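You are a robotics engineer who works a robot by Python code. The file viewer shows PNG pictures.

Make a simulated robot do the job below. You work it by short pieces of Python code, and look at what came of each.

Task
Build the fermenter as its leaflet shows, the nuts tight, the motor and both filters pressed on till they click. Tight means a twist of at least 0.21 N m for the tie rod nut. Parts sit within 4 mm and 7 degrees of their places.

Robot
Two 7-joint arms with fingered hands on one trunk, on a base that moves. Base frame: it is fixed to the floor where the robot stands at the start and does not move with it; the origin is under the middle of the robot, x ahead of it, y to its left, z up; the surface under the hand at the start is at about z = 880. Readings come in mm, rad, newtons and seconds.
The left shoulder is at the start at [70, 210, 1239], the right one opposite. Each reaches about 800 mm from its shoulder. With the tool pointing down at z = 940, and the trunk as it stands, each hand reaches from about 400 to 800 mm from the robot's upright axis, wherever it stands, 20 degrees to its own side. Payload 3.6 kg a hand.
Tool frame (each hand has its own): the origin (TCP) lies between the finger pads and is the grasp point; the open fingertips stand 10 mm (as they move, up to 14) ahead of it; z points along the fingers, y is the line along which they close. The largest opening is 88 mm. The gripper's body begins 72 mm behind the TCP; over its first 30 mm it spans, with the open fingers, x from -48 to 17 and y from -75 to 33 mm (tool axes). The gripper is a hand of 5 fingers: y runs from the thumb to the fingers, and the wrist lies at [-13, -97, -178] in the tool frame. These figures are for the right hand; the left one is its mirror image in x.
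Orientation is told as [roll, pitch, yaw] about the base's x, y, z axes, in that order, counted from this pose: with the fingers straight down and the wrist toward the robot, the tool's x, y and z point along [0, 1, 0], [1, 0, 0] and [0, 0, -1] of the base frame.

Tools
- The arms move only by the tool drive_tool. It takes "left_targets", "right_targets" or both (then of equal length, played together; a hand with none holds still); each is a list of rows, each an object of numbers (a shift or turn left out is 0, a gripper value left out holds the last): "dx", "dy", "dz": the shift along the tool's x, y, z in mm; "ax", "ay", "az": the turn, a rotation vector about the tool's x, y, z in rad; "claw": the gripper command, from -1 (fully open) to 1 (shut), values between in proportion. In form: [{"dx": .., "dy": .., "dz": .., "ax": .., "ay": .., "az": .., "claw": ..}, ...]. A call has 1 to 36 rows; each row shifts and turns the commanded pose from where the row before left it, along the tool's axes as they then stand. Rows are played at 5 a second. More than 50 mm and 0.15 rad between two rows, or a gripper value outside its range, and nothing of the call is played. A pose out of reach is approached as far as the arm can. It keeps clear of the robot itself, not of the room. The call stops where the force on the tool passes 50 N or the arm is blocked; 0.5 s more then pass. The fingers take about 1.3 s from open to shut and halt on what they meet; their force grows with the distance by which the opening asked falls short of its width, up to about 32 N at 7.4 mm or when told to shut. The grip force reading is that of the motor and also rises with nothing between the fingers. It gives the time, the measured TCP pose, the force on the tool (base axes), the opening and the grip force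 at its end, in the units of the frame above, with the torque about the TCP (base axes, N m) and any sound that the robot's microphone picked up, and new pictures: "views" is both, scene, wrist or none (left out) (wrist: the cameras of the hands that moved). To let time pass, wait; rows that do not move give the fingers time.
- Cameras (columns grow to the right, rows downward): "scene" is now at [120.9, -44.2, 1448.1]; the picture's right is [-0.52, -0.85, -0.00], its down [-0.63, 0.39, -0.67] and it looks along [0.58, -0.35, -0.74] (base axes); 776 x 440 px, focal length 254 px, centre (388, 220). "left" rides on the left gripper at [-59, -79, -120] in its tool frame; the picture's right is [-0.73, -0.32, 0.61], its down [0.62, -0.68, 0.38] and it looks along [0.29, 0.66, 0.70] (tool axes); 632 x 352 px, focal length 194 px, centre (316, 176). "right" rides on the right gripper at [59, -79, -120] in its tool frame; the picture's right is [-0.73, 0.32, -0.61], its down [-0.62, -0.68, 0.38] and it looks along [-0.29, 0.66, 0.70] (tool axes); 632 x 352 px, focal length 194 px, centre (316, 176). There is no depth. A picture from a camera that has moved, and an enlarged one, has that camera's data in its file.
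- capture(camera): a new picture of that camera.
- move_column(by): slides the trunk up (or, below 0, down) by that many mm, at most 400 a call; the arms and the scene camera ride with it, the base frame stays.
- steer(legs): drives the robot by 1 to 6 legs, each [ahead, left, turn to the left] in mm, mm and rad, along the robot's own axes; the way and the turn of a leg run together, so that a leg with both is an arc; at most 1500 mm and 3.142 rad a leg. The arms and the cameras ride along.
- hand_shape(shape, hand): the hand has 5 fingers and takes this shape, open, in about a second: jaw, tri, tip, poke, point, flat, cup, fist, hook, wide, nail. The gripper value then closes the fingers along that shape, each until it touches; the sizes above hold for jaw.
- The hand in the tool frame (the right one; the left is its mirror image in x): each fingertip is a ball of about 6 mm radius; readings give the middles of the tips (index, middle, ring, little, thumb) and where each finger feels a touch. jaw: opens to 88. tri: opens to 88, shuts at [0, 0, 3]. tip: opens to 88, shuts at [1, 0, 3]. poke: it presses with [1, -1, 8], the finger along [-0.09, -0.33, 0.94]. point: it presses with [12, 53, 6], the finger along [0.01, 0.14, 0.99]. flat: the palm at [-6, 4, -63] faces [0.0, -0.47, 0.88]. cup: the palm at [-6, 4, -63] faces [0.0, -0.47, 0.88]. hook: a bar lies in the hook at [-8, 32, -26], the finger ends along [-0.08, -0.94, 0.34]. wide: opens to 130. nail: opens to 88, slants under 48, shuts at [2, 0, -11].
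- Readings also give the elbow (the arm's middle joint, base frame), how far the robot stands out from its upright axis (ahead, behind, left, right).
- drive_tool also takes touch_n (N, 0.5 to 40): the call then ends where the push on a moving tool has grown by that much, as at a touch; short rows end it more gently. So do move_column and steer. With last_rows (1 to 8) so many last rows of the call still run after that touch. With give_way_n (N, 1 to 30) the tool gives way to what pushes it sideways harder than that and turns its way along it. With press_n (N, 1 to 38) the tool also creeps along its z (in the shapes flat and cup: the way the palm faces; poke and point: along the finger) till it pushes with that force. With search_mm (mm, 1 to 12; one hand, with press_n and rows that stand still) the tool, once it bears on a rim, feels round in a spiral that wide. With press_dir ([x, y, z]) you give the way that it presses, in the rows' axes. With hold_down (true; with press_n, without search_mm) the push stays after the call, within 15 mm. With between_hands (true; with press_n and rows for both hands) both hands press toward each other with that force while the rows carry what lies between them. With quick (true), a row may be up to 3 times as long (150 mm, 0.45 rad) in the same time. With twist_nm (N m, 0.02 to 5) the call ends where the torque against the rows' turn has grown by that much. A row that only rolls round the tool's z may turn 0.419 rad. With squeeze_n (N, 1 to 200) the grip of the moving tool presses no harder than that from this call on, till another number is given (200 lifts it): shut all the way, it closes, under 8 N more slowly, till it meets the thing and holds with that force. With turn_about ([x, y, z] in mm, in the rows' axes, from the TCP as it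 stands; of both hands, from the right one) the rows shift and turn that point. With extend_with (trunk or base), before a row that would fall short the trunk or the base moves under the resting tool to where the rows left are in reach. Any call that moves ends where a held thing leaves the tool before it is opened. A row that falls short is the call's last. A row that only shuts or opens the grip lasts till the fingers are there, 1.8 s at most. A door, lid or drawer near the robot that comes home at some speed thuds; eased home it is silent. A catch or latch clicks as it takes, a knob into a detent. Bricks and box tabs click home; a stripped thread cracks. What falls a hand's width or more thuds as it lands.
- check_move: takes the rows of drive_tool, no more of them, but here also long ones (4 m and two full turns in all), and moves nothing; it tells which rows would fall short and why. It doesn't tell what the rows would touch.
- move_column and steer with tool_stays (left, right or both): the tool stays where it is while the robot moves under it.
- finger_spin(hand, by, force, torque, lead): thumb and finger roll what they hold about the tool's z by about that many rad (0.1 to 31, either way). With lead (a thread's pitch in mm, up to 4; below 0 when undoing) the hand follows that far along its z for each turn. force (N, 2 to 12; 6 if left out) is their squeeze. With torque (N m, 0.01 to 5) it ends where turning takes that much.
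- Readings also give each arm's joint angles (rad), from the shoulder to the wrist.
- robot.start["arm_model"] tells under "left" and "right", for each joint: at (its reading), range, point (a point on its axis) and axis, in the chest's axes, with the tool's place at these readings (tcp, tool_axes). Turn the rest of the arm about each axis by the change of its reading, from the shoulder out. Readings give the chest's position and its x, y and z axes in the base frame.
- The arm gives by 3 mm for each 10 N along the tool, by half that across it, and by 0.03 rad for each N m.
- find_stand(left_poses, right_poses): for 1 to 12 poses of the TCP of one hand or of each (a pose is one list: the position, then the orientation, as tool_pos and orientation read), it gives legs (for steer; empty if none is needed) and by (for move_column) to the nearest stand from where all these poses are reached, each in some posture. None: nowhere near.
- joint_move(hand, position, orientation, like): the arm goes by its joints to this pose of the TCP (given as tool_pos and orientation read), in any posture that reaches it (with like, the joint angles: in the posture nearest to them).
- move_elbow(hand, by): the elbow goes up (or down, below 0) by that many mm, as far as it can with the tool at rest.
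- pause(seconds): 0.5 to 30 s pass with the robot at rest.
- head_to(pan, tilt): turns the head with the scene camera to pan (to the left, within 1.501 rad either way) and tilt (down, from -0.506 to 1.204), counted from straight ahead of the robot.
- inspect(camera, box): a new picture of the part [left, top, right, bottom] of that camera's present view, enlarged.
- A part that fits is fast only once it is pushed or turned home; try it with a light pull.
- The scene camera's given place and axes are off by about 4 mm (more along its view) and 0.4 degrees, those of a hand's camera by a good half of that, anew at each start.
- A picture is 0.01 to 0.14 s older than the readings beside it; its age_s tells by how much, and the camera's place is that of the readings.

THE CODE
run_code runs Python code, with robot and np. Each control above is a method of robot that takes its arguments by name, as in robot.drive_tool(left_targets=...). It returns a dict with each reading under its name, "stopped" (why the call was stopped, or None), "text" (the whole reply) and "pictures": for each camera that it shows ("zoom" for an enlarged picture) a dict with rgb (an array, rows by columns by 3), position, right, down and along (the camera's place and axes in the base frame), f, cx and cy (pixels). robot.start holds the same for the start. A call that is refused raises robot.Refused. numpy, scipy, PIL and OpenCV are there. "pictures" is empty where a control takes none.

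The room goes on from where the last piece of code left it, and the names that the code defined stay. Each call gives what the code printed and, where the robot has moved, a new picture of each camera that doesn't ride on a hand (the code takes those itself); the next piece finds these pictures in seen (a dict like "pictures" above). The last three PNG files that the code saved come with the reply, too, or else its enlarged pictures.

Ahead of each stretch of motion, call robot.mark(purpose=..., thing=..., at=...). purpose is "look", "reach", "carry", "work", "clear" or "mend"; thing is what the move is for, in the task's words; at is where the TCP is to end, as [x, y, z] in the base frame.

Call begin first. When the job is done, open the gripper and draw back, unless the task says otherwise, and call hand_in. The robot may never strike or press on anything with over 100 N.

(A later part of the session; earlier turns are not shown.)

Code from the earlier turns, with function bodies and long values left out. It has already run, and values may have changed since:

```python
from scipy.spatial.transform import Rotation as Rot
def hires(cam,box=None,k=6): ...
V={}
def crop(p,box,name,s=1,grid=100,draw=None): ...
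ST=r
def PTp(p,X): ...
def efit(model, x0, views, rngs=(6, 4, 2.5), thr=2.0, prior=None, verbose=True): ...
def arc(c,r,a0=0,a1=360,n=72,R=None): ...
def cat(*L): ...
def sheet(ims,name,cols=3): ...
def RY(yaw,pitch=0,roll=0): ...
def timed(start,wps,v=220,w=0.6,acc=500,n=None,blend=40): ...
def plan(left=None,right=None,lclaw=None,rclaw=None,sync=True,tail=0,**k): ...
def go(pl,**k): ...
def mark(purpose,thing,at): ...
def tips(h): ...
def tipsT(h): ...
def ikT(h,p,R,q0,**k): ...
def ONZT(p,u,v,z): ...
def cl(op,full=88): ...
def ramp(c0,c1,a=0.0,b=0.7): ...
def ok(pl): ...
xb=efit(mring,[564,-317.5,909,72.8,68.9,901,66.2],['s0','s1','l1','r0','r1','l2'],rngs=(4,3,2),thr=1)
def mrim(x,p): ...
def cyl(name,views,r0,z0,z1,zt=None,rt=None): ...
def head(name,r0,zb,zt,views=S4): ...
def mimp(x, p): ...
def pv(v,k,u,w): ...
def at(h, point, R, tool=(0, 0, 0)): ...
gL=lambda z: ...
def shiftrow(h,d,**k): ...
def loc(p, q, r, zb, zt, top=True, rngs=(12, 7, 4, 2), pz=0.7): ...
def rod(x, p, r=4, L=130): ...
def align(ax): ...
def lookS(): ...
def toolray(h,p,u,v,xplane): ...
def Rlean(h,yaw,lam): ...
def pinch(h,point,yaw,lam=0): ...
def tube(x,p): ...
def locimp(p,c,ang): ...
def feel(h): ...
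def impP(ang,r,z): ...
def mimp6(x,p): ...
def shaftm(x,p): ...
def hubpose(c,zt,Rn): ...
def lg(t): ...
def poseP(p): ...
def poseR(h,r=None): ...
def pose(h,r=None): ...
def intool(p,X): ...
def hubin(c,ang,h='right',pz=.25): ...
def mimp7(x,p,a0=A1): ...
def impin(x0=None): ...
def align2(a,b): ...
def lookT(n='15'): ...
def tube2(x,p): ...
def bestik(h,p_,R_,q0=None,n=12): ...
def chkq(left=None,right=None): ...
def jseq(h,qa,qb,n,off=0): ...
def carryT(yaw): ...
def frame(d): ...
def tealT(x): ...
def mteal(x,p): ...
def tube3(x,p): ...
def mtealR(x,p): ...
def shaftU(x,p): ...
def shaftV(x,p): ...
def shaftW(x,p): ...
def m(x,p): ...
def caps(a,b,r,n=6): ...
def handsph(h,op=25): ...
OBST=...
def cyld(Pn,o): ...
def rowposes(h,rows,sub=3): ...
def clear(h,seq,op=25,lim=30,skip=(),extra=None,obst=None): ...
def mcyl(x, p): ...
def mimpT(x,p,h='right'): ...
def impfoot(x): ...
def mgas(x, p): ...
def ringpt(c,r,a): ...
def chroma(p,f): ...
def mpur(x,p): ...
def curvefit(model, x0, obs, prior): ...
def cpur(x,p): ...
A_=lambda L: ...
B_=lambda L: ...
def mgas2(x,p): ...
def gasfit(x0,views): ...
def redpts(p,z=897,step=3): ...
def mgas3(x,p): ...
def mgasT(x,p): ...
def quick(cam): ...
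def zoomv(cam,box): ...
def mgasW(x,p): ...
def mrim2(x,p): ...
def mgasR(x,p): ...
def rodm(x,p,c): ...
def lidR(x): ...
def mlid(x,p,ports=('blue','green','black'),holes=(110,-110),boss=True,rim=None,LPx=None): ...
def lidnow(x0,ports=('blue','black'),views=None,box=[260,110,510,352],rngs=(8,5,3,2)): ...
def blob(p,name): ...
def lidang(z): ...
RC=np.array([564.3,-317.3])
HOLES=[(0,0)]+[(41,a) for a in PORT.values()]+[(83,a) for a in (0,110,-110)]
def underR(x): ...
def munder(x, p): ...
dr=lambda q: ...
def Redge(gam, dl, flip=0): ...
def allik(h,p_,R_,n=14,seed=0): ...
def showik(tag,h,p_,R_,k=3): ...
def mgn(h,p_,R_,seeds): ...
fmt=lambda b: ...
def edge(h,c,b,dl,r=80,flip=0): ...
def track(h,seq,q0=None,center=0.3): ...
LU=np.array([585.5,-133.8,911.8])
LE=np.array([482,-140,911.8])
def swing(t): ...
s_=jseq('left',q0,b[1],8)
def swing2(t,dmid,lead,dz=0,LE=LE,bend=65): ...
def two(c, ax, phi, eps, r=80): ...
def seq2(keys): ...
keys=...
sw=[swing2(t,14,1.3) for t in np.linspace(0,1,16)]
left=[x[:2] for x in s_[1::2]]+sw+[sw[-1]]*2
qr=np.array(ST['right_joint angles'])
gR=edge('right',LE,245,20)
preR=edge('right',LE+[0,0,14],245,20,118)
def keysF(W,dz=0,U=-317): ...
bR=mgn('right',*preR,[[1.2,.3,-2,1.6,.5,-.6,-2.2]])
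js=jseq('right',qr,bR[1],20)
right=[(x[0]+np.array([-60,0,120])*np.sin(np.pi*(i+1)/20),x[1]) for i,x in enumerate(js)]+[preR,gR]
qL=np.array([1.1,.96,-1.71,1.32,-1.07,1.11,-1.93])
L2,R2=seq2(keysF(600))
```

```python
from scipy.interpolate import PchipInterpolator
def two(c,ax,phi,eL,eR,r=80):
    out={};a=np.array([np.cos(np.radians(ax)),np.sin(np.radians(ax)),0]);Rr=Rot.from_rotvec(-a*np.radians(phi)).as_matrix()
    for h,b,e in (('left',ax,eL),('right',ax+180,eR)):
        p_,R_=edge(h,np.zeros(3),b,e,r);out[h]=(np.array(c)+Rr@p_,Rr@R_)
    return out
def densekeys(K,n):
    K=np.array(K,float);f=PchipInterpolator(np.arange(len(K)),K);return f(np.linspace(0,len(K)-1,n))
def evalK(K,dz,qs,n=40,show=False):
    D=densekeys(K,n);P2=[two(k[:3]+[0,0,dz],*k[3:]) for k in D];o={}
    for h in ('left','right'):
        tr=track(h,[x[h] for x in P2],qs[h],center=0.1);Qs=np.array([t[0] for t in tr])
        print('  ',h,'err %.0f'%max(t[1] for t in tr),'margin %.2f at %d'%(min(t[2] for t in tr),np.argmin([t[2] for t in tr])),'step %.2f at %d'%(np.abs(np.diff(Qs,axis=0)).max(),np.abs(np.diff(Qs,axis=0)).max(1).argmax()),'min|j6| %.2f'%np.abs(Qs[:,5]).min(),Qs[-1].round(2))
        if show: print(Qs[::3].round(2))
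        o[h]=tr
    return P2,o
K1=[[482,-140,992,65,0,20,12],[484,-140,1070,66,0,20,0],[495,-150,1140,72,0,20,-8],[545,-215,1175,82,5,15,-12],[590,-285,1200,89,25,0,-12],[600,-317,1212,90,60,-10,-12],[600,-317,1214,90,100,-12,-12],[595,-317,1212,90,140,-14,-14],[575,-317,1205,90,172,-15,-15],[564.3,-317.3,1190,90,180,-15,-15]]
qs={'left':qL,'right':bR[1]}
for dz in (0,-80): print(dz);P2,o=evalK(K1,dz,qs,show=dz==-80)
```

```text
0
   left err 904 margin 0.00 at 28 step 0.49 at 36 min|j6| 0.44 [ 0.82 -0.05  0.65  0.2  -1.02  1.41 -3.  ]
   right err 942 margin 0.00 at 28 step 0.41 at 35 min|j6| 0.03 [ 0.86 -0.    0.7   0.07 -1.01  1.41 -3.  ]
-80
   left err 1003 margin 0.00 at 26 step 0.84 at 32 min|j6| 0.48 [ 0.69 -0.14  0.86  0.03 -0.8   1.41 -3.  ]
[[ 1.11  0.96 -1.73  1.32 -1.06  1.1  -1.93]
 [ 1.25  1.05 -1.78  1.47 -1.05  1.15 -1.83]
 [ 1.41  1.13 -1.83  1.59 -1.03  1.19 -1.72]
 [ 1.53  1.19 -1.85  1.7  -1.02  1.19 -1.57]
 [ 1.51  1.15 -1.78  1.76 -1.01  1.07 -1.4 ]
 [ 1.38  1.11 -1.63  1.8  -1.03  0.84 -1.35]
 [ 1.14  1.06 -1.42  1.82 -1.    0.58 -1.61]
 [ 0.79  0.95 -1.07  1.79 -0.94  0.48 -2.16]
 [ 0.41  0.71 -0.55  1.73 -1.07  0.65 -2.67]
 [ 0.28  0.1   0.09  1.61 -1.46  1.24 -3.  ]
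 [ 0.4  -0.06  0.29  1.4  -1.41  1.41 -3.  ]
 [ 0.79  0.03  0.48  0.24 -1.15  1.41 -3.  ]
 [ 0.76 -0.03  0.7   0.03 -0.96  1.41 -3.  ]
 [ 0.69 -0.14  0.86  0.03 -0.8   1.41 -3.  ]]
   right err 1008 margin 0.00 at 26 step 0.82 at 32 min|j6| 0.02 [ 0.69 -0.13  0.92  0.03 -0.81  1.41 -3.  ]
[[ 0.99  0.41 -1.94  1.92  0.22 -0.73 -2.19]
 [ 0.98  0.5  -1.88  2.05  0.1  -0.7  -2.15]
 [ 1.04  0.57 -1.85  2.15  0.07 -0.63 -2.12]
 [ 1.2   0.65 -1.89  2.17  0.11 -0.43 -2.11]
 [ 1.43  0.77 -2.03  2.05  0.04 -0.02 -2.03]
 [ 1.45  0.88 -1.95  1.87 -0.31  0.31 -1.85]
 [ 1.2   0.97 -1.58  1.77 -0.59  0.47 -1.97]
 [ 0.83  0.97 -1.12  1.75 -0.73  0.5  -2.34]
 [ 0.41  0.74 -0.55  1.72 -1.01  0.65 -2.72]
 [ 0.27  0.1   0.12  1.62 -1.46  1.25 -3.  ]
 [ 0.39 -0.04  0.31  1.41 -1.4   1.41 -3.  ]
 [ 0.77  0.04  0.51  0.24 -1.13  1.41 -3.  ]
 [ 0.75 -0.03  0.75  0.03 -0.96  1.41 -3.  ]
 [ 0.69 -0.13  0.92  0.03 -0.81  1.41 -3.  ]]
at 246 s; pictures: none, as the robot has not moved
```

```python
for dz in (0,-80,80):
  for W in (450,490,530,564):
    row=[]
    for phi,e in ((0,10),(-30,0),(-60,-15),(-90,-15),(-120,-15),(-150,-15),(-180,-15)):
        x=two([W,-317,1205+dz],90,phi,e,e)['left'];row.append(fmt(mgn('left',*x,[[1.3,1.05,-1.7,1.8,-.9-phi/180*1.1,1.0,-1.4-phi/180*2.4]])))
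    print(dz,W,row)
qR2=mgn('right',*gR,[[.7,.3,-1.4,1.6,-2.6,.8,.3]])[1]
K2=[[482,-140,992,65,0,20,20],[484,-140,1070,66,0,20,20],[488,-150,1140,72,0,20,20],[495,-215,1175,82,0,15,15],[495,-285,1200,89,-10,3,3],[490,-317,1208,90,-45,-13,-13],[490,-317,1210,90,-90,-15,-15],[500,-317,1208,90,-135,-15,-15],[535,-317,1200,90,-172,-15,-15],[564.3,-317.3,1190,90,-180,-15,-15]]
for dz in (0,-80): print(dz);P2,o=evalK(K2,dz,{'left':qL,'right':qR2},show=dz==-80)
```

```text
0 450 ['0.16/+0.92', '0.36/+1.03', '0.40/+0.98', '0.34/+1.07', '0.32/+1.09', '0.39/+1.02', '0.43/+0.89']
0 490 ['0.31/+0.94', '0.34/+1.08', '0.36/+1.05', '0.27/+1.15', '0.26/+1.16', '0.34/+1.08', '0.48/+0.93']
0 530 ['0.45/+0.96', '0.28/+1.13', '0.29/+1.12', '0.19/+1.22', '0.18/+1.23', '0.27/+1.14', '0.43/+0.98']
0 564 ['0.43/+0.99', '0.23/+1.18', '0.22/+1.19', '0.11/+1.30', '0.10/+1.31', '0.20/+1.21', '0.38/+1.03']
-80 450 ['0.19/+0.80', '0.43/+0.95', '0.44/+0.98', '0.31/+1.11', '0.25/+1.16', '0.29/+1.13', '0.40/+1.01']
-80 490 ['0.34/+0.83', '0.40/+1.01', '0.36/+1.05', '0.23/+1.18', '0.18/+1.23', '0.23/+1.19', '0.36/+1.05']
-80 530 ['0.50/+0.86', '0.35/+1.07', '0.29/+1.13', '0.15/+1.26', '0.10/+1.32', '0.16/+1.26', '0.31/+1.11']
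-80 564 ['0.52/+0.89', '0.29/+1.12', '0.21/+1.20', '0.07/+1.35', '0.02/+1.40', '0.09/+1.33', '0.25/+1.16']
80 450 ['0.21/+1.04', '0.30/+1.11', '0.36/+1.01', '0.35/+1.06', '0.38/+1.03', '0.39/+0.94', '0.32/+0.79']
80 490 ['0.36/+1.05', '0.26/+1.16', '0.34/+1.07', '0.28/+1.13', '0.31/+1.10', '0.42/+0.99', '0.47/+0.83']
80 530 ['0.34/+1.07', '0.21/+1.21', '0.27/+1.14', '0.21/+1.21', '0.24/+1.17', '0.36/+1.05', '0.54/+0.88']
80 564 ['0.33/+1.09', '0.16/+1.26', '0.20/+1.21', '0.13/+1.28', '0.17/+1.25', '0.30/+1.12', '0.48/+0.93']
0
   left err 0 margin 0.10 at 8 step 0.14 at 31 min|j6| 0.98 [ 0.93  0.88 -1.23  1.58  0.16  1.04  1.13]
   right err 0 margin 0.23 at 12 step 0.19 at 14 min|j6| 0.82 [ 0.91  0.91 -1.2   1.59  0.16  1.06  1.13]
-80
   left err 0 margin 0.17 at 30 step 0.15 at 31 min|j6| 0.92 [ 0.79  0.77 -1.21  1.38  0.08  1.19  1.04]
[[ 1.11  0.96 -1.73  1.32 -1.06  1.1  -1.93]
 [ 1.25  1.05 -1.78  1.47 -1.05  1.15 -1.83]
 [ 1.41  1.13 -1.83  1.6  -1.03  1.19 -1.72]
 [ 1.52  1.21 -1.84  1.73 -1.04  1.19 -1.55]
 [ 1.5   1.23 -1.78  1.89 -1.05  1.09 -1.32]
 [ 1.42  1.21 -1.68  2.   -1.03  0.97 -1.11]
 [ 1.3   1.15 -1.59  1.99 -0.87  0.92 -1.01]
 [ 1.16  1.08 -1.53  1.91 -0.54  0.97 -0.9 ]
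 [ 1.14  1.03 -1.55  1.82 -0.32  1.1  -0.59]
 [ 1.1   0.99 -1.56  1.73 -0.12  1.21 -0.21]
 [ 1.    0.95 -1.49  1.66  0.04  1.24  0.22]
 [ 0.89  0.9  -1.38  1.58  0.14  1.19  0.66]
 [ 0.83  0.84 -1.28  1.48  0.13  1.17  0.92]
 [ 0.79  0.77 -1.21  1.38  0.08  1.19  1.04]]
   right err 0 margin 0.16 at 30 step 0.22 at 14 min|j6| 0.75 [ 0.78  0.79 -1.19  1.39  0.08  1.2   1.04]
[[ 0.76  0.41 -1.62  1.92 -2.68  0.98  0.53]
 [ 0.95  0.42 -1.69  2.06 -2.58  1.04  0.65]
 [ 1.2   0.43 -1.76  2.16 -2.42  1.02  0.73]
 [ 1.39  0.49 -1.78  2.2  -2.2   0.93  0.61]
 [ 1.42  0.72 -1.74  2.23 -1.95  0.8   0.2 ]
 [ 1.36  0.95 -1.63  2.19 -1.52  0.75 -0.36]
 [ 1.21  1.07 -1.48  2.05 -1.02  0.84 -0.81]
 [ 1.08  1.1  -1.43  1.92 -0.58  0.99 -0.88]
 [ 1.09  1.06 -1.49  1.82 -0.34  1.12 -0.58]
 [ 1.07  1.01 -1.53  1.74 -0.13  1.22 -0.2 ]
 [ 0.98  0.97 -1.47  1.66  0.04  1.25  0.21]
 [ 0.87  0.92 -1.37  1.58  0.14  1.21  0.66]
 [ 0.81  0.86 -1.26  1.49  0.13  1.18  0.92]
 [ 0.78  0.79 -1.19  1.39  0.08  1.2   1.04]]
at 246 s; pictures: none, as the robot has not moved
```

```python
OBST.pop('boss');OBST['lid']=(585.5,-133.8,96.4,902,916);OBST['vessel']=(564.5,-318,70.5,886,1066);OBST['base']=(564.3,-317.4,104,886,902)
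BOX={'bar1':(494,614,2,15,886,901),'bar2':(494,614,102,115,886,901),'rack':(716,753,-749,-467,886,934),'table':(425,1000,-850,260,800,888.3)}
a_=[ONZT(V['s44'],x/1.4,y/1.4,900) for x,y in ((252,439),(274,439),(131,691),(158,692),(541,443),(563,443),(453,696),(480,697))];print(np.round(a_,0).tolist())
def boxd(Pn,b):
    lo=np.array(b[0::2]);hi=np.array(b[1::2]);d=np.maximum(lo-Pn,Pn-hi);return np.where((d<0).all(1),d.max(1),np.linalg.norm(np.maximum(d,0),axis=1))
def clear(h,seq,op=25,lim=30,skip=(),extra=None,arm=False,q0=None):
    if isinstance(seq,dict): seq=rowposes(h,seq[h+'_targets'],2)
    S=handsph(h,op)
    if extra is not None: S=np.vstack([S,extra])
    res={};tr=track(h,seq,q0,center=.1) if arm else None
    for i,w in enumerate(seq):
        Pn=w[0]+S[:,:3]@w[1].T;rr=S[:,3];tag=S[:,:3]
        if arm:
            F_=np.array(caps(tr[i][3][3],tr[i][3][5],48,8));Pn=np.vstack([Pn,F_[:,:3]]);rr=np.r_[rr,F_[:,3]];tag=np.vstack([tag,np.full((8,3),999)])
        for k,o in list(OBST.items())+list(BOX.items()):
            if k in skip: continue
            d=(cyld(Pn,o) if k in OBST else boxd(Pn,o))-rr;j=d.argmin()
            if k not in res or d[j]<res[k][0]: res[k]=(round(float(d[j]),1),i,tag[j].round(0).tolist())
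    print(h,'clear',{k:v for k,v in res.items() if v[0]<lim},'of',len(seq),'' if not arm else 'ik err %.0f margin %.2f'%(max(t[1] for t in tr),min(t[2] for t in tr)))
def dense_from(h,w,n=30):
    return [(a,b) for a,b in timed(pose(h),w,n=n)]
pre=edge('left',LU+[0,0,6],212,25,116)
b=mgn('left',*pre,[[1.5,0,-2.5,1.8,.9,-1.3,-.3]]);s_=jseq('left',np.array(ST['left_joint angles']),b[1],4)
wl=[(np.array([520,-190,1135]),s_[0][1]),(np.array([500,-165,1060]),s_[1][1]),(np.array([480,-175,985]),s_[2][1]),(pre[0]+[-6,-2,18],pre[1],10),pre]
pr0=pose('right')[0]
pl=plan(left=wl,lclaw=ramp(cl(2),cl(20),0,.5),v=180,acc=300,w=.65);print(len(pl['left_targets']),ok(pl));clear('left',pl,20,arm=True)
sw=[swing2(t,14,1.3) for t in np.linspace(0,1,30)];clear('left',sw,6,skip=('lid',),arm=True,q0=b[1])
clear('left',[edge('left',LU+[0,0,2.5],212,25,79)],20,skip=('lid',))
```

```text
[[608.0, 122.0, 900.0], [608.0, 113.0, 900.0], [498.0, 122.0, 900.0], [498.0, 112.0, 900.0], [608.0, 3.0, 900.0], [608.0, -6.0, 900.0], [498.0, 2.0, 900.0], [498.0, -8.0, 900.0]]
20 True
left clear {'rodA': (13.0, 20, [38.0, 19.0, -65.0]), 'vessel': (26.2, 23, [38.0, 20.0, -75.0]), 'base': (14.3, 40, [38.0, 16.0, -44.0]), 'lid': (13.6, 40, [-0.0, -16.0, 2.0]), 'table': (8.4, 40, [-0.0, 16.0, 2.0])} of 41 ik err 0 margin 0.11
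left clear {'rodA': (18.4, 0, [38.0, -3.0, -42.0]), 'vessel': (27.0, 0, [38.0, 16.0, -44.0]), 'base': (4.6, 0, [38.0, 16.0, -44.0]), 'bar1': (-3.7, 25, [-6.0, 21.0, -57.0]), 'table': (3.6, 22, [-3.0, 17.0, -20.0])} of 30 ik err 4 margin 0.00
left clear {'rodA': (17.8, 0, [38.0, -3.0, -42.0]), 'vessel': (26.8, 0, [38.0, 16.0, -44.0]), 'base': (7.0, 0, [38.0, 16.0, -44.0]), 'table': (4.9, 0, [-0.0, 16.0, 2.0])} of 1
at 248 s; pictures: scene
```

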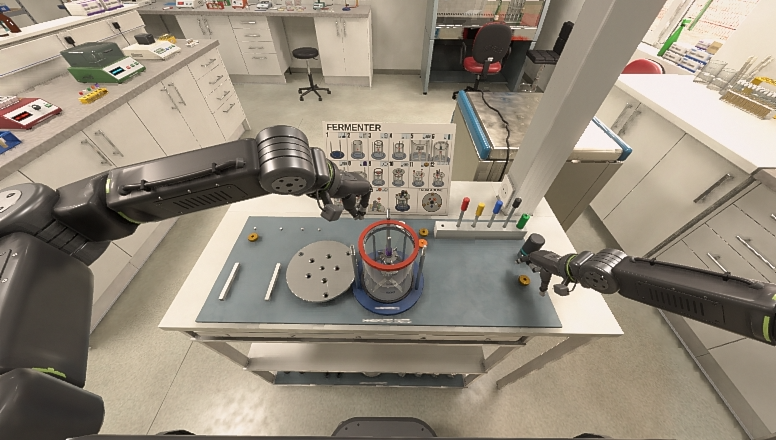

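```python
BOX['bar1']=(497,609,-8,3,886,901);BOX['bar2']=(497,609,112,123,886,901)
LE=np.array([472,-148,911.8])
CP=PchipInterpolator([0,.15,.32,.52,.8,1],[[585.5,-133.8],[563,-127.5],[532,-126],[500,-132],[475,-145.5],[472,-148]])
def swing3(t,b0=212,b1=65):
    b=b0+(b1-b0)*t;c=np.r_[CP(t),911.8+np.interp(t,[0,.25,.55,.85,1],[0,2,6,6,3])]
    dl=np.interp(b,[65,95,110,140,180,212],[22,16,14,14,22,25]);return edge('left',c,b,dl,79)
sw=[swing3(t) for t in np.linspace(0,1,24)];clear('left',sw,6,skip=('lid',),arm=True,q0=b[1])
print('rod A gap',min(np.hypot(*(CP(t)-[535.8,-239.3])) for t in np.linspace(0,1,50))-101.4)
print(chkq(left=[x[:2] for x in wl]+sw)['text'].split('\n')[0])
gR=edge('right',LE,245,20,79);preR=edge('right',LE+[0,0,8],245,20,118)
bR=mgn('right',*preR,[[.7,.3,-1.4,1.6,-2.6,.8,.3]]);print(bR[0],bR[1])
OB=dict(OBST);clear('right',[preR,gR],20,skip=('lid',),arm=True,q0=bR[1])
# the right arm's change of posture
for hp,hq in (([520,-660,1060],[400,-330,1060]),([480,-640,1100],[400,-300,1020]),([450,-620,1050],[390,-290,1000])):
    qa=ikT('right',np.array(hp,float),RY(0),np.array(ST['right_joint angles']))[0];qb=mgn('right',np.array(hq,float),preR[1],[bR[1]])
    js=jseq('right',qa,qb[1],20);print(qa.round(2),qb[1].round(2),round(qb[0],2),[x[0].round(0).tolist() for x in js[1::3]]);clear('right',js,20,lim=60)
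```

```text
left clear {'rodA': (17.8, 0, [38.0, -3.0, -42.0]), 'vessel': (26.8, 0, [38.0, 16.0, -44.0]), 'base': (4.5, 0, [38.0, 16.0, -44.0]), 'bar1': (2.8, 20, [-6.0, 21.0, -51.0]), 'table': (8.8, 11, [-3.0, 17.0, -20.0])} of 24 ik err 40 margin 0.00
rod A gap 9.982808368257594
left hand would fall short: row 21, 22, 23, 24, 25, 26, 27, 28, 29 (row 21: joint 3 at its end (1 is at the shoulder); short by 4.0 mm and 0.105 rad; another posture of the arm reaches the last pose; with extend_with the robot looks for a place from which the rows are in reach)
0.12537030861125853 [ 0.63  0.57 -1.54  2.09 -2.74  1.02  0.46]
right clear {'vessel': (19.1, 1, [59.0, -79.0, -120.0]), 'table': (-0.2, 1, [3.0, 24.0, -20.0])} of 2 ik err 0 margin 0.13
Traceback (most recent call last):
  File "code157", line 16, in <module>
    js=jseq('right',qa,qb[1],20);print(qa.round(2),qb[1].round(2),round(qb[0],2),[x[0].round(0).tolist() for x in js[1::3]]);clear('right',js,20,lim=60)
                       ~~^^^
TypeError: 'NoneType' object is not subscriptable
at 250 s; pictures: scene
```

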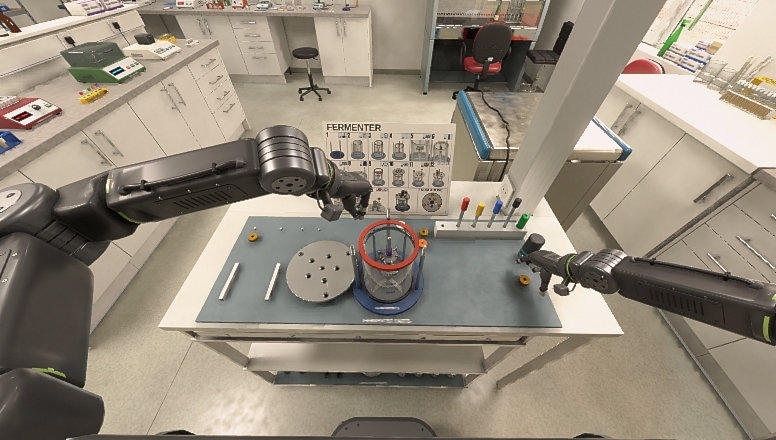

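```python
qf=b[1].copy();qf[4]-=np.pi;qf[5]*=-1;qf[6]+=np.pi
def swing4(t,dls,b0=212,b1=65,dz=0):
    b=b0+(b1-b0)*t;c=np.r_[CP(t),911.8+dz+np.interp(t,[0,.25,.55,.85,1],[0,2,6,6,3])]
    return edge('left',c,b,np.interp(b,[65,95,120,140,180,212],dls),79)
for dz in (0,-60):
    sw=[swing4(t,[22,22,24,25,25,25],dz=dz) for t in np.linspace(0,1,16)]
    print(dz)
    for q,e,mg,pts in track('left',sw,qf): print('  ',q.round(2),round(e,1),round(mg,2),pts[3].round(0))
for dm in (6,9,12,15,18,21):
    sw=[swing4(t,[22,dm+2,dm,dm,22,25]) for t in np.linspace(0,1,28)]
    print(dm,chkq(left=[x[:2] for x in wl]+sw)['text'].split('\n')[0][:160])
```

```text
0
   [ 1.46  0.29 -2.34  1.92 -2.37  1.27  2.56] 0.0 0.14 [ 452.  -34. 1270.]
   [ 1.41  0.44 -2.32  2.05 -2.56  1.3   2.41] 0.0 0.11 [ 435.    9. 1257.]
   [ 1.29  0.64 -2.23  2.15 -2.75  1.31  2.17] 0.0 0.1 [ 400.   63. 1233.]
   [ 1.12  0.85 -2.07  2.23 -2.86  1.26  1.85] 17.8 0.0 [ 347.  112. 1212.]
   [ 0.84  1.05 -1.79  2.27 -2.86  1.14  1.5 ] 52.2 0.0 [ 283.  148. 1198.]
   [ 0.5   1.17 -1.42  2.29 -2.86  0.99  1.15] 34.1 0.0 [ 227.  168. 1196.]
   [ 0.3   1.26 -1.2   2.27 -2.83  0.83  0.86] 0.0 0.03 [ 200.  180. 1209.]
   [ 0.18  1.32 -1.06  2.24 -2.65  0.69  0.55] 0.0 0.21 [ 187.  187. 1224.]
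   [ 0.17  1.36 -1.01  2.18 -2.41  0.59  0.19] 0.0 0.33 [ 185.  191. 1236.]
   [ 0.24  1.37 -1.04  2.11 -2.09  0.54 -0.23] 0.0 0.41 [ 189.  192. 1243.]
   [ 0.32  1.36 -1.07  2.02 -1.79  0.58 -0.65] 0.0 0.49 [ 195.  191. 1241.]
   [ 0.39  1.32 -1.08  1.92 -1.58  0.69 -1.  ] 0.0 0.59 [ 205.  187. 1233.]
   [ 0.49  1.26 -1.11  1.81 -1.44  0.83 -1.26] 0.0 0.59 [ 222.  180. 1222.]
   [ 0.66  1.19 -1.24  1.69 -1.37  0.95 -1.45] 0.0 0.46 [ 248.  171. 1216.]
   [ 0.87  1.1  -1.43  1.56 -1.28  1.03 -1.64] 0.0 0.38 [ 282.  158. 1219.]
   [ 1.05  1.   -1.64  1.43 -1.18  1.09 -1.82] 0.0 0.32 [ 319.  140. 1226.]
-60
   [ 1.25  0.31 -2.27  1.74 -2.5   1.26  2.48] 0.0 0.15 [ 433.  -31. 1208.]
   [ 1.18  0.46 -2.22  1.86 -2.7   1.28  2.32] 0.0 0.14 [ 412.   13. 1196.]
   [ 1.07  0.63 -2.13  1.96 -2.86  1.25  2.1 ] 5.0 0.0 [ 378.   59. 1182.]
   [ 1.04  0.76 -2.14  2.04 -2.86  1.16  1.95] 64.7 0.0 [ 353.   91. 1187.]
   [ 0.72  0.96 -1.78  2.09 -2.86  1.05  1.54] 103.6 0.0 [ 281.  132. 1168.]
   [ 0.19  1.04 -1.17  2.09 -2.86  0.9   1.03] 69.4 0.0 [ 200.  148. 1149.]
   [-0.06  1.06 -0.86  2.08 -2.85  0.77  0.64] 0.0 0.01 [ 163.  152. 1151.]
   [-0.15  1.09 -0.72  2.04 -2.63  0.68  0.28] 0.0 0.23 [ 152.  159. 1160.]
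   [-0.11  1.14 -0.75  1.99 -2.39  0.6  -0.04] 0.0 0.48 [ 160.  167. 1175.]
   [ 0.03  1.19 -0.87  1.92 -2.1   0.54 -0.4 ] 0.0 0.59 [ 177.  173. 1189.]
   [ 0.17  1.2  -0.97  1.84 -1.81  0.57 -0.78] 0.0 0.68 [ 193.  174. 1193.]
   [ 0.28  1.17 -1.02  1.74 -1.6   0.66 -1.12] 0.0 0.75 [ 208.  169. 1189.]
   [ 0.4   1.12 -1.09  1.62 -1.46  0.79 -1.38] 0.0 0.62 [ 228.  162. 1183.]
   [ 0.57  1.06 -1.21  1.5  -1.38  0.9  -1.57] 0.0 0.51 [ 256.  151. 1181.]
   [ 0.75  0.98 -1.39  1.37 -1.29  0.99 -1.76] 0.0 0.43 [ 290.  136. 1183.]
   [ 0.91  0.88 -1.58  1.22 -1.19  1.06 -1.94] 0.0 0.36 [ 326.  116. 1188.]
6 left hand would fall short: row 25, 26, 27, 28, 29, 30, 31, 32, 33 (row 25: joint 3, 5 at its end (1 is at the shoulder); short by 3.0 mm and 0.07 rad; another 
9 every row is in reach
12 every row is in reach
15 left hand would fall short: row 23, 24, 25, 26, 27, 28, 29, 30, 31, 32, 33 (row 23: joint 3 at its end (1 is at the shoulder); short by 3.0 mm and 0.07 rad; ano
18 left hand would fall short: row 24, 25, 26, 27, 28, 29, 30, 31, 32, 33 (row 24: joint 3, 7 at its end (1 is at the shoulder); short by 6.0 mm and 0.122 rad; ano
21 left hand would fall short: row 24, 25, 26, 27, 28, 29, 30, 31, 32, 33 (row 24: joint 3, 7 at its end (1 is at the shoulder); short by 6.0 mm and 0.122 rad; ano
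at 252 s; pictures: scene
```

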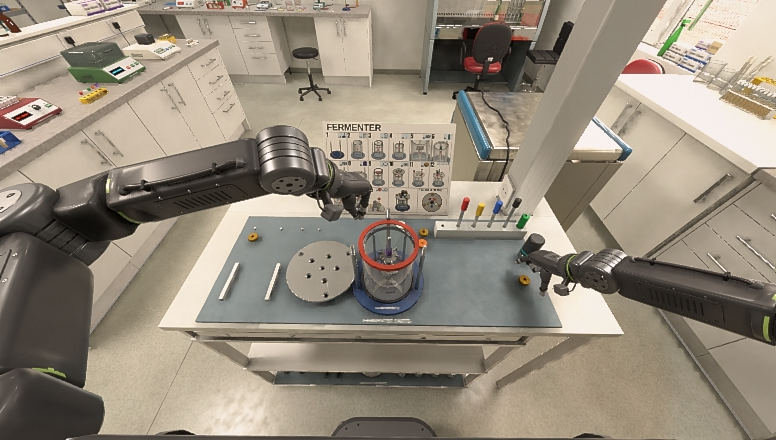

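```python
gR=edge('right',LE+[0,0,2.5],246,25,79);preR=edge('right',LE+[0,0,8],246,25,118)
bR=mgn('right',*preR,[[.7,.3,-1.4,1.6,-2.6,.8,.3]]);print(bR[0],bR[1])
clear('right',[preR,gR],20,skip=('lid',),arm=True,q0=bR[1])
for hp,hq,gm,dl in (([520,-660,1060],[410,-330,1000],66,35),([480,-640,1100],[400,-330,1000],66,35),([440,-620,1020],[390,-350,980],66,35),([430,-600,1000],[390,-400,980],72,35)):
    qa=ikT('right',np.array(hp,float),RY(20),np.array(ST['right_joint angles']))[0];qb=mgn('right',np.array(hq,float),Redge(gm,dl),[bR[1],bR[1]+[.4,0,0,0,.4,0,0]])
    if qb is None: print('none');continue
    js=jseq('right',qa,qb[1],20);print(qa.round(2),qb[1].round(2),round(qb[0],2),[x[0].round(0).tolist() for x in js[1::3]]);clear('right',js,20,lim=70)
```

```text
0.2282838907048821 [ 0.84  0.52 -1.7   2.08 -2.63  1.05  0.58]
right clear {'vessel': (11.6, 1, [59.0, -79.0, -120.0]), 'table': (4.9, 1, [0.0, 16.0, 2.0])} of 2 ik err 0 margin 0.23
[ 1.24  1.59 -1.54  2.14  1.21 -0.69  0.34] [ 1.4   0.63 -2.01  2.39 -2.3   1.09  0.79] 0.12 [[565.0, -616.0, 1073.0], [586.0, -514.0, 1105.0], [542.0, -405.0, 1123.0], [457.0, -335.0, 1106.0], [387.0, -319.0, 1060.0], [372.0, -331.0, 1012.0], [410.0, -330.0, 1000.0]]
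right clear {'rodC': (16.2, 8, [0.0, -16.0, 2.0]), 'vessel': (39.3, 10, [0.0, -16.0, 2.0])} of 20 
[ 1.3   1.72 -1.49  2.34  1.22 -0.79  0.4 ] [ 1.4   0.62 -2.02  2.42 -2.33  1.1   0.84] 0.09 [[531.0, -602.0, 1113.0], [559.0, -506.0, 1144.0], [518.0, -401.0, 1158.0], [436.0, -333.0, 1134.0], [368.0, -317.0, 1078.0], [357.0, -330.0, 1020.0], [400.0, -330.0, 1000.0]]
right clear {'rodC': (52.0, 7, [0.0, -16.0, 2.0])} of 20 
[ 1.    1.7  -1.57  2.4   0.7  -0.6   0.77] [ 1.26  0.72 -1.98  2.43 -2.42  1.14  0.75] 0.08 [[474.0, -566.0, 1037.0], [478.0, -472.0, 1067.0], [432.0, -392.0, 1081.0], [369.0, -350.0, 1066.0], [329.0, -345.0, 1026.0], [339.0, -354.0, 988.0], [390.0, -350.0, 980.0]]
right clear {'rodC': (62.1, 5, [0.0, 16.0, 2.0]), 'vessel': (65.7, 6, [0.0, 16.0, 2.0])} of 20 
[ 0.9   1.64 -1.56  2.43  0.48 -0.63  0.95] [ 1.1   0.99 -1.81  2.46 -2.35  1.1   0.35] 0.05 [[458.0, -554.0, 1020.0], [463.0, -477.0, 1053.0], [429.0, -413.0, 1071.0], [379.0, -378.0, 1063.0], [345.0, -372.0, 1032.0], [348.0, -385.0, 997.0], [390.0, -400.0, 980.0]]
right clear {} of 20
at 252 s; pictures: none, as the robot has not moved
```

```python
pre=edge('left',LU+[0,0,6],212,25,116)
wl=[(np.array([520,-185,1135]),s_[0][1]),(np.array([498,-160,1060]),s_[1][1]),(np.array([478,-172,985]),s_[2][1]),(pre[0]+[-6,-2,18],pre[1],10),pre]
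pr0=pose('right')[0]
pl=plan(left=wl,right=[(pr0+[-10,5,50],None,25),(np.array([450,-620,1030]),RY(20))],lclaw=ramp(cl(2),cl(21),0,.5),v=180,acc=300,w=.65);clear('left',pl,20,arm=True)
if ok(pl):
    mark('mend','lid',pre[0]);r=go(pl);print(tipsT('left')[[0,1,4]])
    p=V['l46']=hires('left',[200,60,500,330],k=3);ps=V['s46']=hires('scene',[275,225,400,320])
    def munder2(x,p,hs=HOLES,rim=(0,360)):
        Ri=underR(x);c=np.array(x[:3]);P3=lambda r,a:c+Ri@np.array([r*np.cos(np.radians(a)),r*np.sin(np.radians(a)),0])
        return cat(*[arc(P3(r_,a),7.73 if r_!=41 else 8.54,0,360,12,Ri) for r_,a in hs],arc(c,96.2,*rim,50,Ri))
    xu1=efit(munder2,[585.5,-133.8,915,0,0,np.radians(-53.1)],[p],rngs=(10,6,3,2),prior=[3,3,3,.01,.01,.02],thr=1)
    sheet([crop(p,[0,0,900,810],None,1,draw=[(PTp(p,munder2(xu1,p)[0]),(255,0,255)),(PTp(p,tipsT('left')),(0,255,0))]),crop(ps,[0,0,774,570],None,1.2,draw=[(PTp(ps,munder2(xu1,ps)[0]),(255,0,255))])],'a.png',2)
```

```text
left clear {'rodA': (17.2, 20, [38.0, 19.0, -65.0]), 'base': (14.3, 40, [38.0, 16.0, -44.0]), 'lid': (13.6, 40, [-0.0, -16.0, 2.0]), 'table': (8.4, 40, [-0.0, 16.0, 2.0])} of 41 ik err 0 margin 0.11
t 259.4 stopped: None
  left [ 483.32 -196.7   918.24] [  -1.01   64.48 -148.77] F [-0.65 -0.29  3.5 ] M [-0.07  0.1  -0.04] w 19.8 gf 0.0 q [ 1.46  0.23 -2.34  2.    0.79 -1.34 -0.48]
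  right [ 450.27 -617.85 1031.44] [-0.33  0.   20.21] F [ 0.54 -0.78  0.1 ] M [-0.01 -0.02  0.01] w 83.0 gf 0.1 q [ 1.49  1.68 -1.98  2.4   0.78 -0.69  0.68]
  > left_touch: [-, [7.6, 45.0, -23.9], -, -, -]
  > left joints allow a turn about the tool's z of: [0.873, -3.316]
  > right joints allow a turn about the tool's z of: [0.524, -2.967]
[[ 475.15 -193.07  902.28]
 [ 484.52 -204.77  901.8 ]
 [ 492.91 -192.46  933.  ]]
  n 136 inl 0.96 med 0.25 [ 586.72 -133.64  917.36   -0.     -0.     -0.93]
at 259 s; pictures: scene, a.png
```

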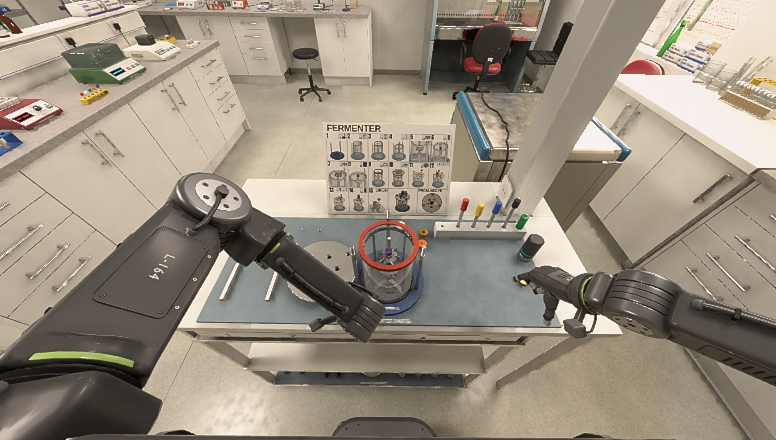

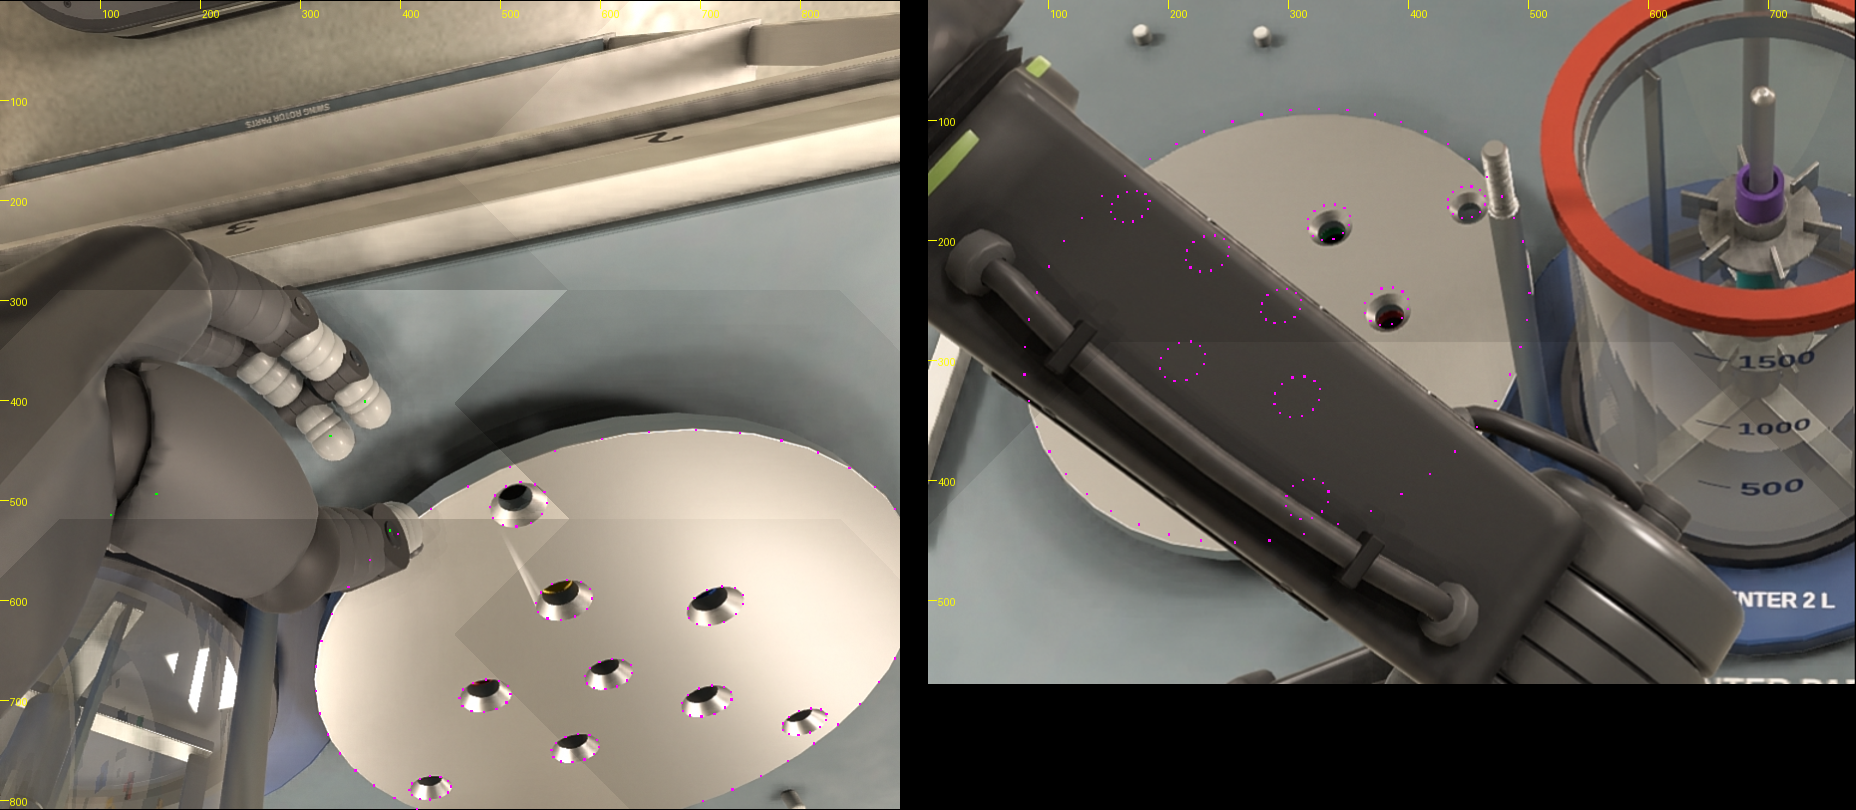

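```python
print(xb)
_hs=handsph
def handsph(h,op=25):
    S=_hs(h,op);o=op/2+6;sg=-1 if h=='left' else 1
    if ST[h+'_shape']!='tip' or FORCE_TRI:
        S=np.vstack([S,caps([-8*sg,o,3],[-8*sg,o+21,-27],7.5),caps([-8*sg,o+21,-27],[-8*sg,24,-72],9)])
    return S
FORCE_TRI=True
LU=np.array([586.5,-133.7,912.8]);LE=np.array([468,-140,912.8])
CP=PchipInterpolator([0,.17,.34,.54,.82,1],[[586.5,-133.7],[565,-119],[532,-114],[498,-122],[471,-136],[468,-140]])
def swing5(t,dm,b0=212,b1=65):
    b=b0+(b1-b0)*t;c=np.r_[CP(t),912.8+np.interp(t,[0,.1,.36,.72,.9,1],[0,1.5,14,14,5,1.5])]
    return edge('left',c,b,np.interp(b,[65,80,100,118,140,175,212],[29,25,dm+3,dm,dm,25,30]),79)
g0=edge('left',LU+[0,0,1.2],212,30,79)
clear('left',[g0],20,skip=('lid',))
for dm in (6,8,10,12,14,16):
    sw=[swing5(t,dm) for t in np.linspace(0,1,32)]
    print(dm,chkq(left=sw)['text'].split('\n')[0][:160])
clear('left',[swing5(t,11) for t in np.linspace(0,1,32)],4,skip=('lid',))
for t in np.linspace(0,1,11):
    c=CP(t);b_=np.radians(212-147*t);be=np.arctan2(*(RC-c)[::-1]);lift=np.interp(t,[0,.1,.36,.72,.9,1],[0,1.5,14,14,5,1.5])
    print(round(t,1),'dist to base centre %.0f'%np.linalg.norm(RC-c),'rim bottom %.0f'%(908+lift/92*(13+96.4*np.cos(be-b_))),end=' | ')
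```

```text
[ 564.12 -317.6   909.31   72.89   69.    901.23   66.25]
left clear {'rodA': (15.7, 0, [38.0, -3.0, -42.0]), 'vessel': (26.2, 0, [38.0, 16.0, -44.0]), 'base': (10.8, 0, [38.0, 16.0, -44.0]), 'table': (-0.3, 0, [8.0, 37.0, -27.0])} of 1 
6 left hand would fall short: row 22, 23, 24, 25, 26, 27, 28, 29, 30, 31, 32 (row 22: joint 3, 5 at its end (1 is at the shoulder); short by 2.0 mm and 0.07 rad; 
8 every row is in reach
10 every row is in reach
12 every row is in reach
14 left hand would fall short: row 21, 22, 23, 24, 25, 26, 27, 28, 29, 30, 31, 32 (row 21: joint 3, 7 at its end (1 is at the shoulder); short by 3.0 mm and 0.07 r
16 left hand would fall short: row 21, 22, 23, 24, 25, 26, 27, 28, 29, 30, 31, 32 (row 21: joint 3, 7 at its end (1 is at the shoulder); short by 3.0 mm and 0.07 r
left clear {'rodA': (15.7, 0, [38.0, -3.0, -42.0]), 'vessel': (26.2, 0, [38.0, 16.0, -44.0]), 'base': (9.6, 0, [38.0, 16.0, -44.0]), 'bar1': (1.8, 29, [8.0, 28.0, -36.0]), 'table': (5.4, 0, [8.0, 29.0, -27.0])} of 32 
0.0 dist to base centre 185 rim bottom 908 | 0.1 dist to base centre 194 rim bottom 909 | 0.2 dist to base centre 200 rim bottom 909 | 0.3 dist to base centre 204 rim bottom 906 | 0.4 dist to base centre 207 rim bottom 901 | 0.5 dist to base centre 206 rim bottom 897 | 0.6 dist to base centre 206 rim bottom 896 | 0.7 dist to base centre 205 rim bottom 895 | 0.8 dist to base centre 204 rim bottom 900 | 0.9 dist to base centre 203 rim bottom 905 | 1.0 dist to base centre 202 rim bottom 907 |
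at 259 s; pictures: scene
```

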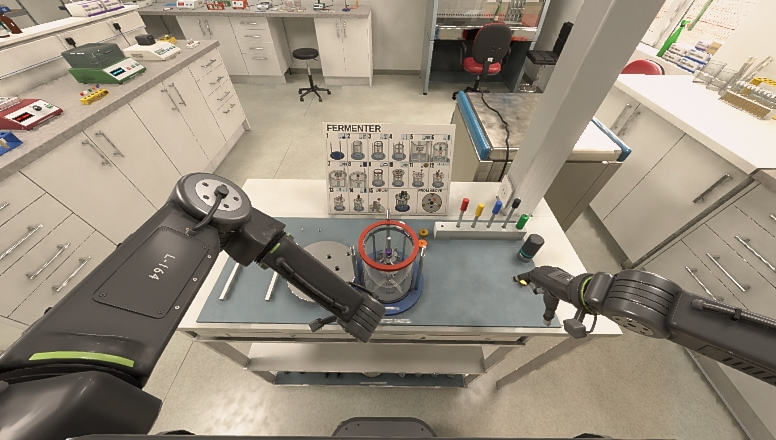

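```python
g0=edge('left',LU+[0,0,2.0],212,30,79);g1=edge('left',LU+[0,0,2.2],212,30,107)
pl=plan(left=[g1+(3,),g0],v=40,acc=100,w=.3);mark('mend','lid',g0[0]);r=go(pl,touch_n=5);print(tipsT('left')[[0,1,4]])
p=V['l47']=hires('left',[200,60,500,330],k=3)
xu1=efit(munder2,xu1,[p],rngs=(10,6,3,2),prior=[3,3,3,.02,.02,.02],thr=1)
crop(p,[0,0,900,810],'a.png',1.2,draw=[(PTp(p,munder2(xu1,p)[0]),(255,0,255)),(PTp(p,tipsT('left')),(0,255,0))])
```

```text
t 261.7 stopped: None
  left [ 517.85 -176.68  916.98] [  -0.13   60.35 -148.24] F [-0.62 -0.39  1.2 ] M [-0.06  0.03  0.  ] w 20.1 gf 0.1 q [ 1.5   0.33 -2.33  1.94  0.84 -1.19 -0.64]
  > left_touch: [-, [5.6, 34.9, -1.9], -, -, -]
  > left joints allow a turn about the tool's z of: [0.873, -3.491]
[[ 508.78 -173.7   901.37]
 [ 518.07 -185.47  900.86]
 [ 528.28 -171.86  930.96]]
  n 139 inl 0.98 med 0.24 [ 587.66 -133.96  917.78    0.     -0.     -0.93]
at 262 s; pictures: scene, a.png
```

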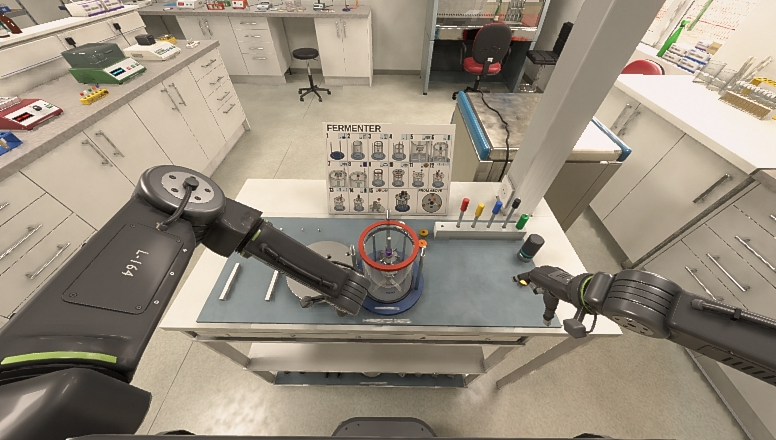

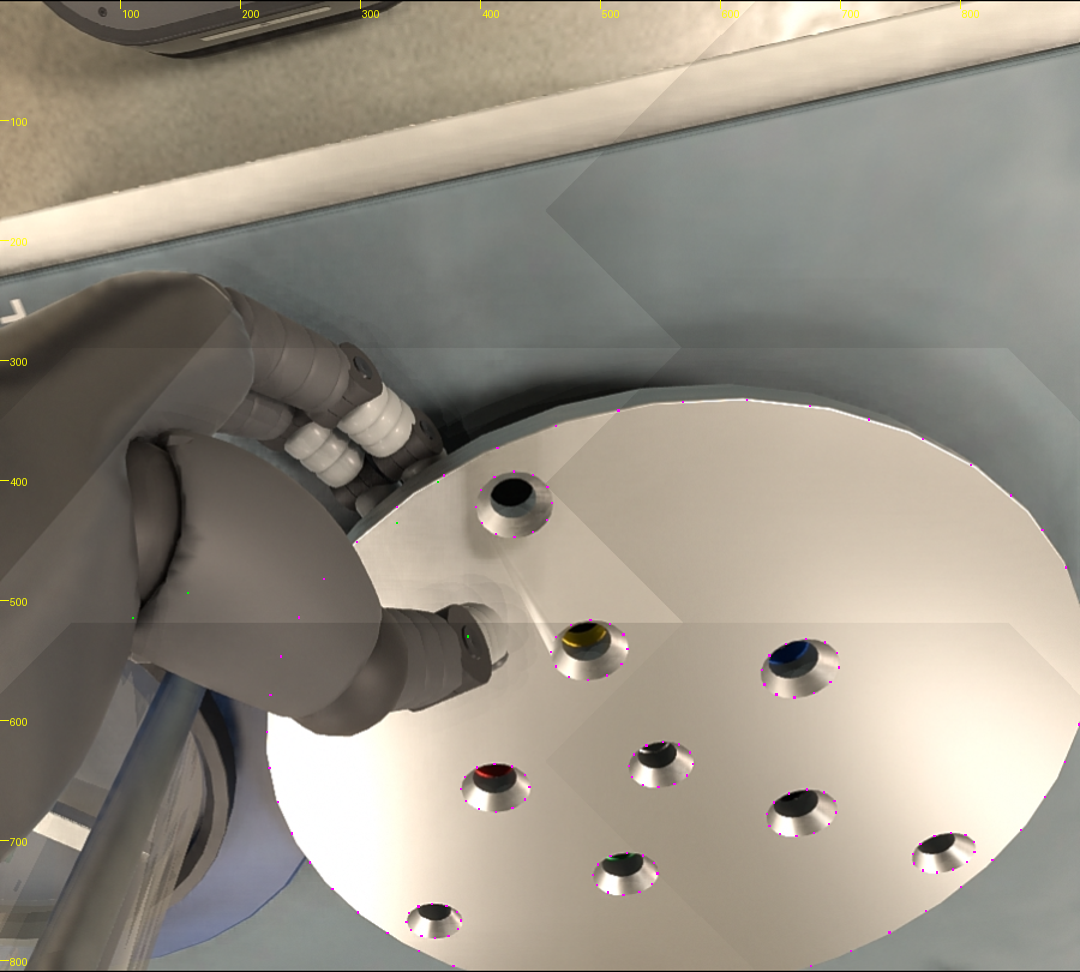

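```python
LU=np.array([587.3,-133.9,913.5]);g0=edge('left',LU+[0,0,1.5],214.3,30,79)
pl=plan(left=[g0],v=20,acc=100,w=.2,lclaw=cl(16));pl['left_targets']+=[dict(claw=1.0)]
r=go(pl,squeeze_n=11);print(tips('left')[[0,1,4]].tolist());print(tipsT('left')[[0,1,4]])
p=V['l48']=zoomv('left',[230,130,500,330])
xu1=efit(munder2,xu1,[p],rngs=(8,6,3,2),prior=[3,3,3,.04,.04,.02],thr=1);print(np.degrees(xu1[3:]))
crop(p,[50,0,600,352],'a.png',2,draw=[(PTp(p,munder2(xu1,p)[0]),(255,0,255)),(PTp(p,tipsT('left')),(0,255,0))])
```

```text
t 264.0 stopped: None
  left [ 519.   -178.06  916.52] [  -0.08   60.19 -145.45] F [0.49 1.91 0.5 ] M [ 0.04 -0.03  0.02] w 7.6 gf 10.9 q [ 1.5   0.32 -2.32  1.91  0.87 -1.2  -0.62]
  > left_touch: [[-8.0, 6.2, 0.9], [8.0, 5.7, 0.7], -, -, [0.8, -5.6, 4.3]]
  > left joints allow a turn about the tool's z of: [0.873, -3.491]
[[-7.9, 9.0, 3.5], [8.0, 9.1, 3.0], [0.2, -7.7, 1.5]]
[[ 513.33 -172.37  906.98]
 [ 521.96 -185.73  907.13]
 [ 523.34 -175.32  922.45]]
  n 139 inl 1.00 med 0.24 [ 587.3  -133.45  917.88   -0.01    0.02   -0.9 ]
[ -0.78   1.41 -51.3 ]
at 264 s; pictures: scene, a.png
```

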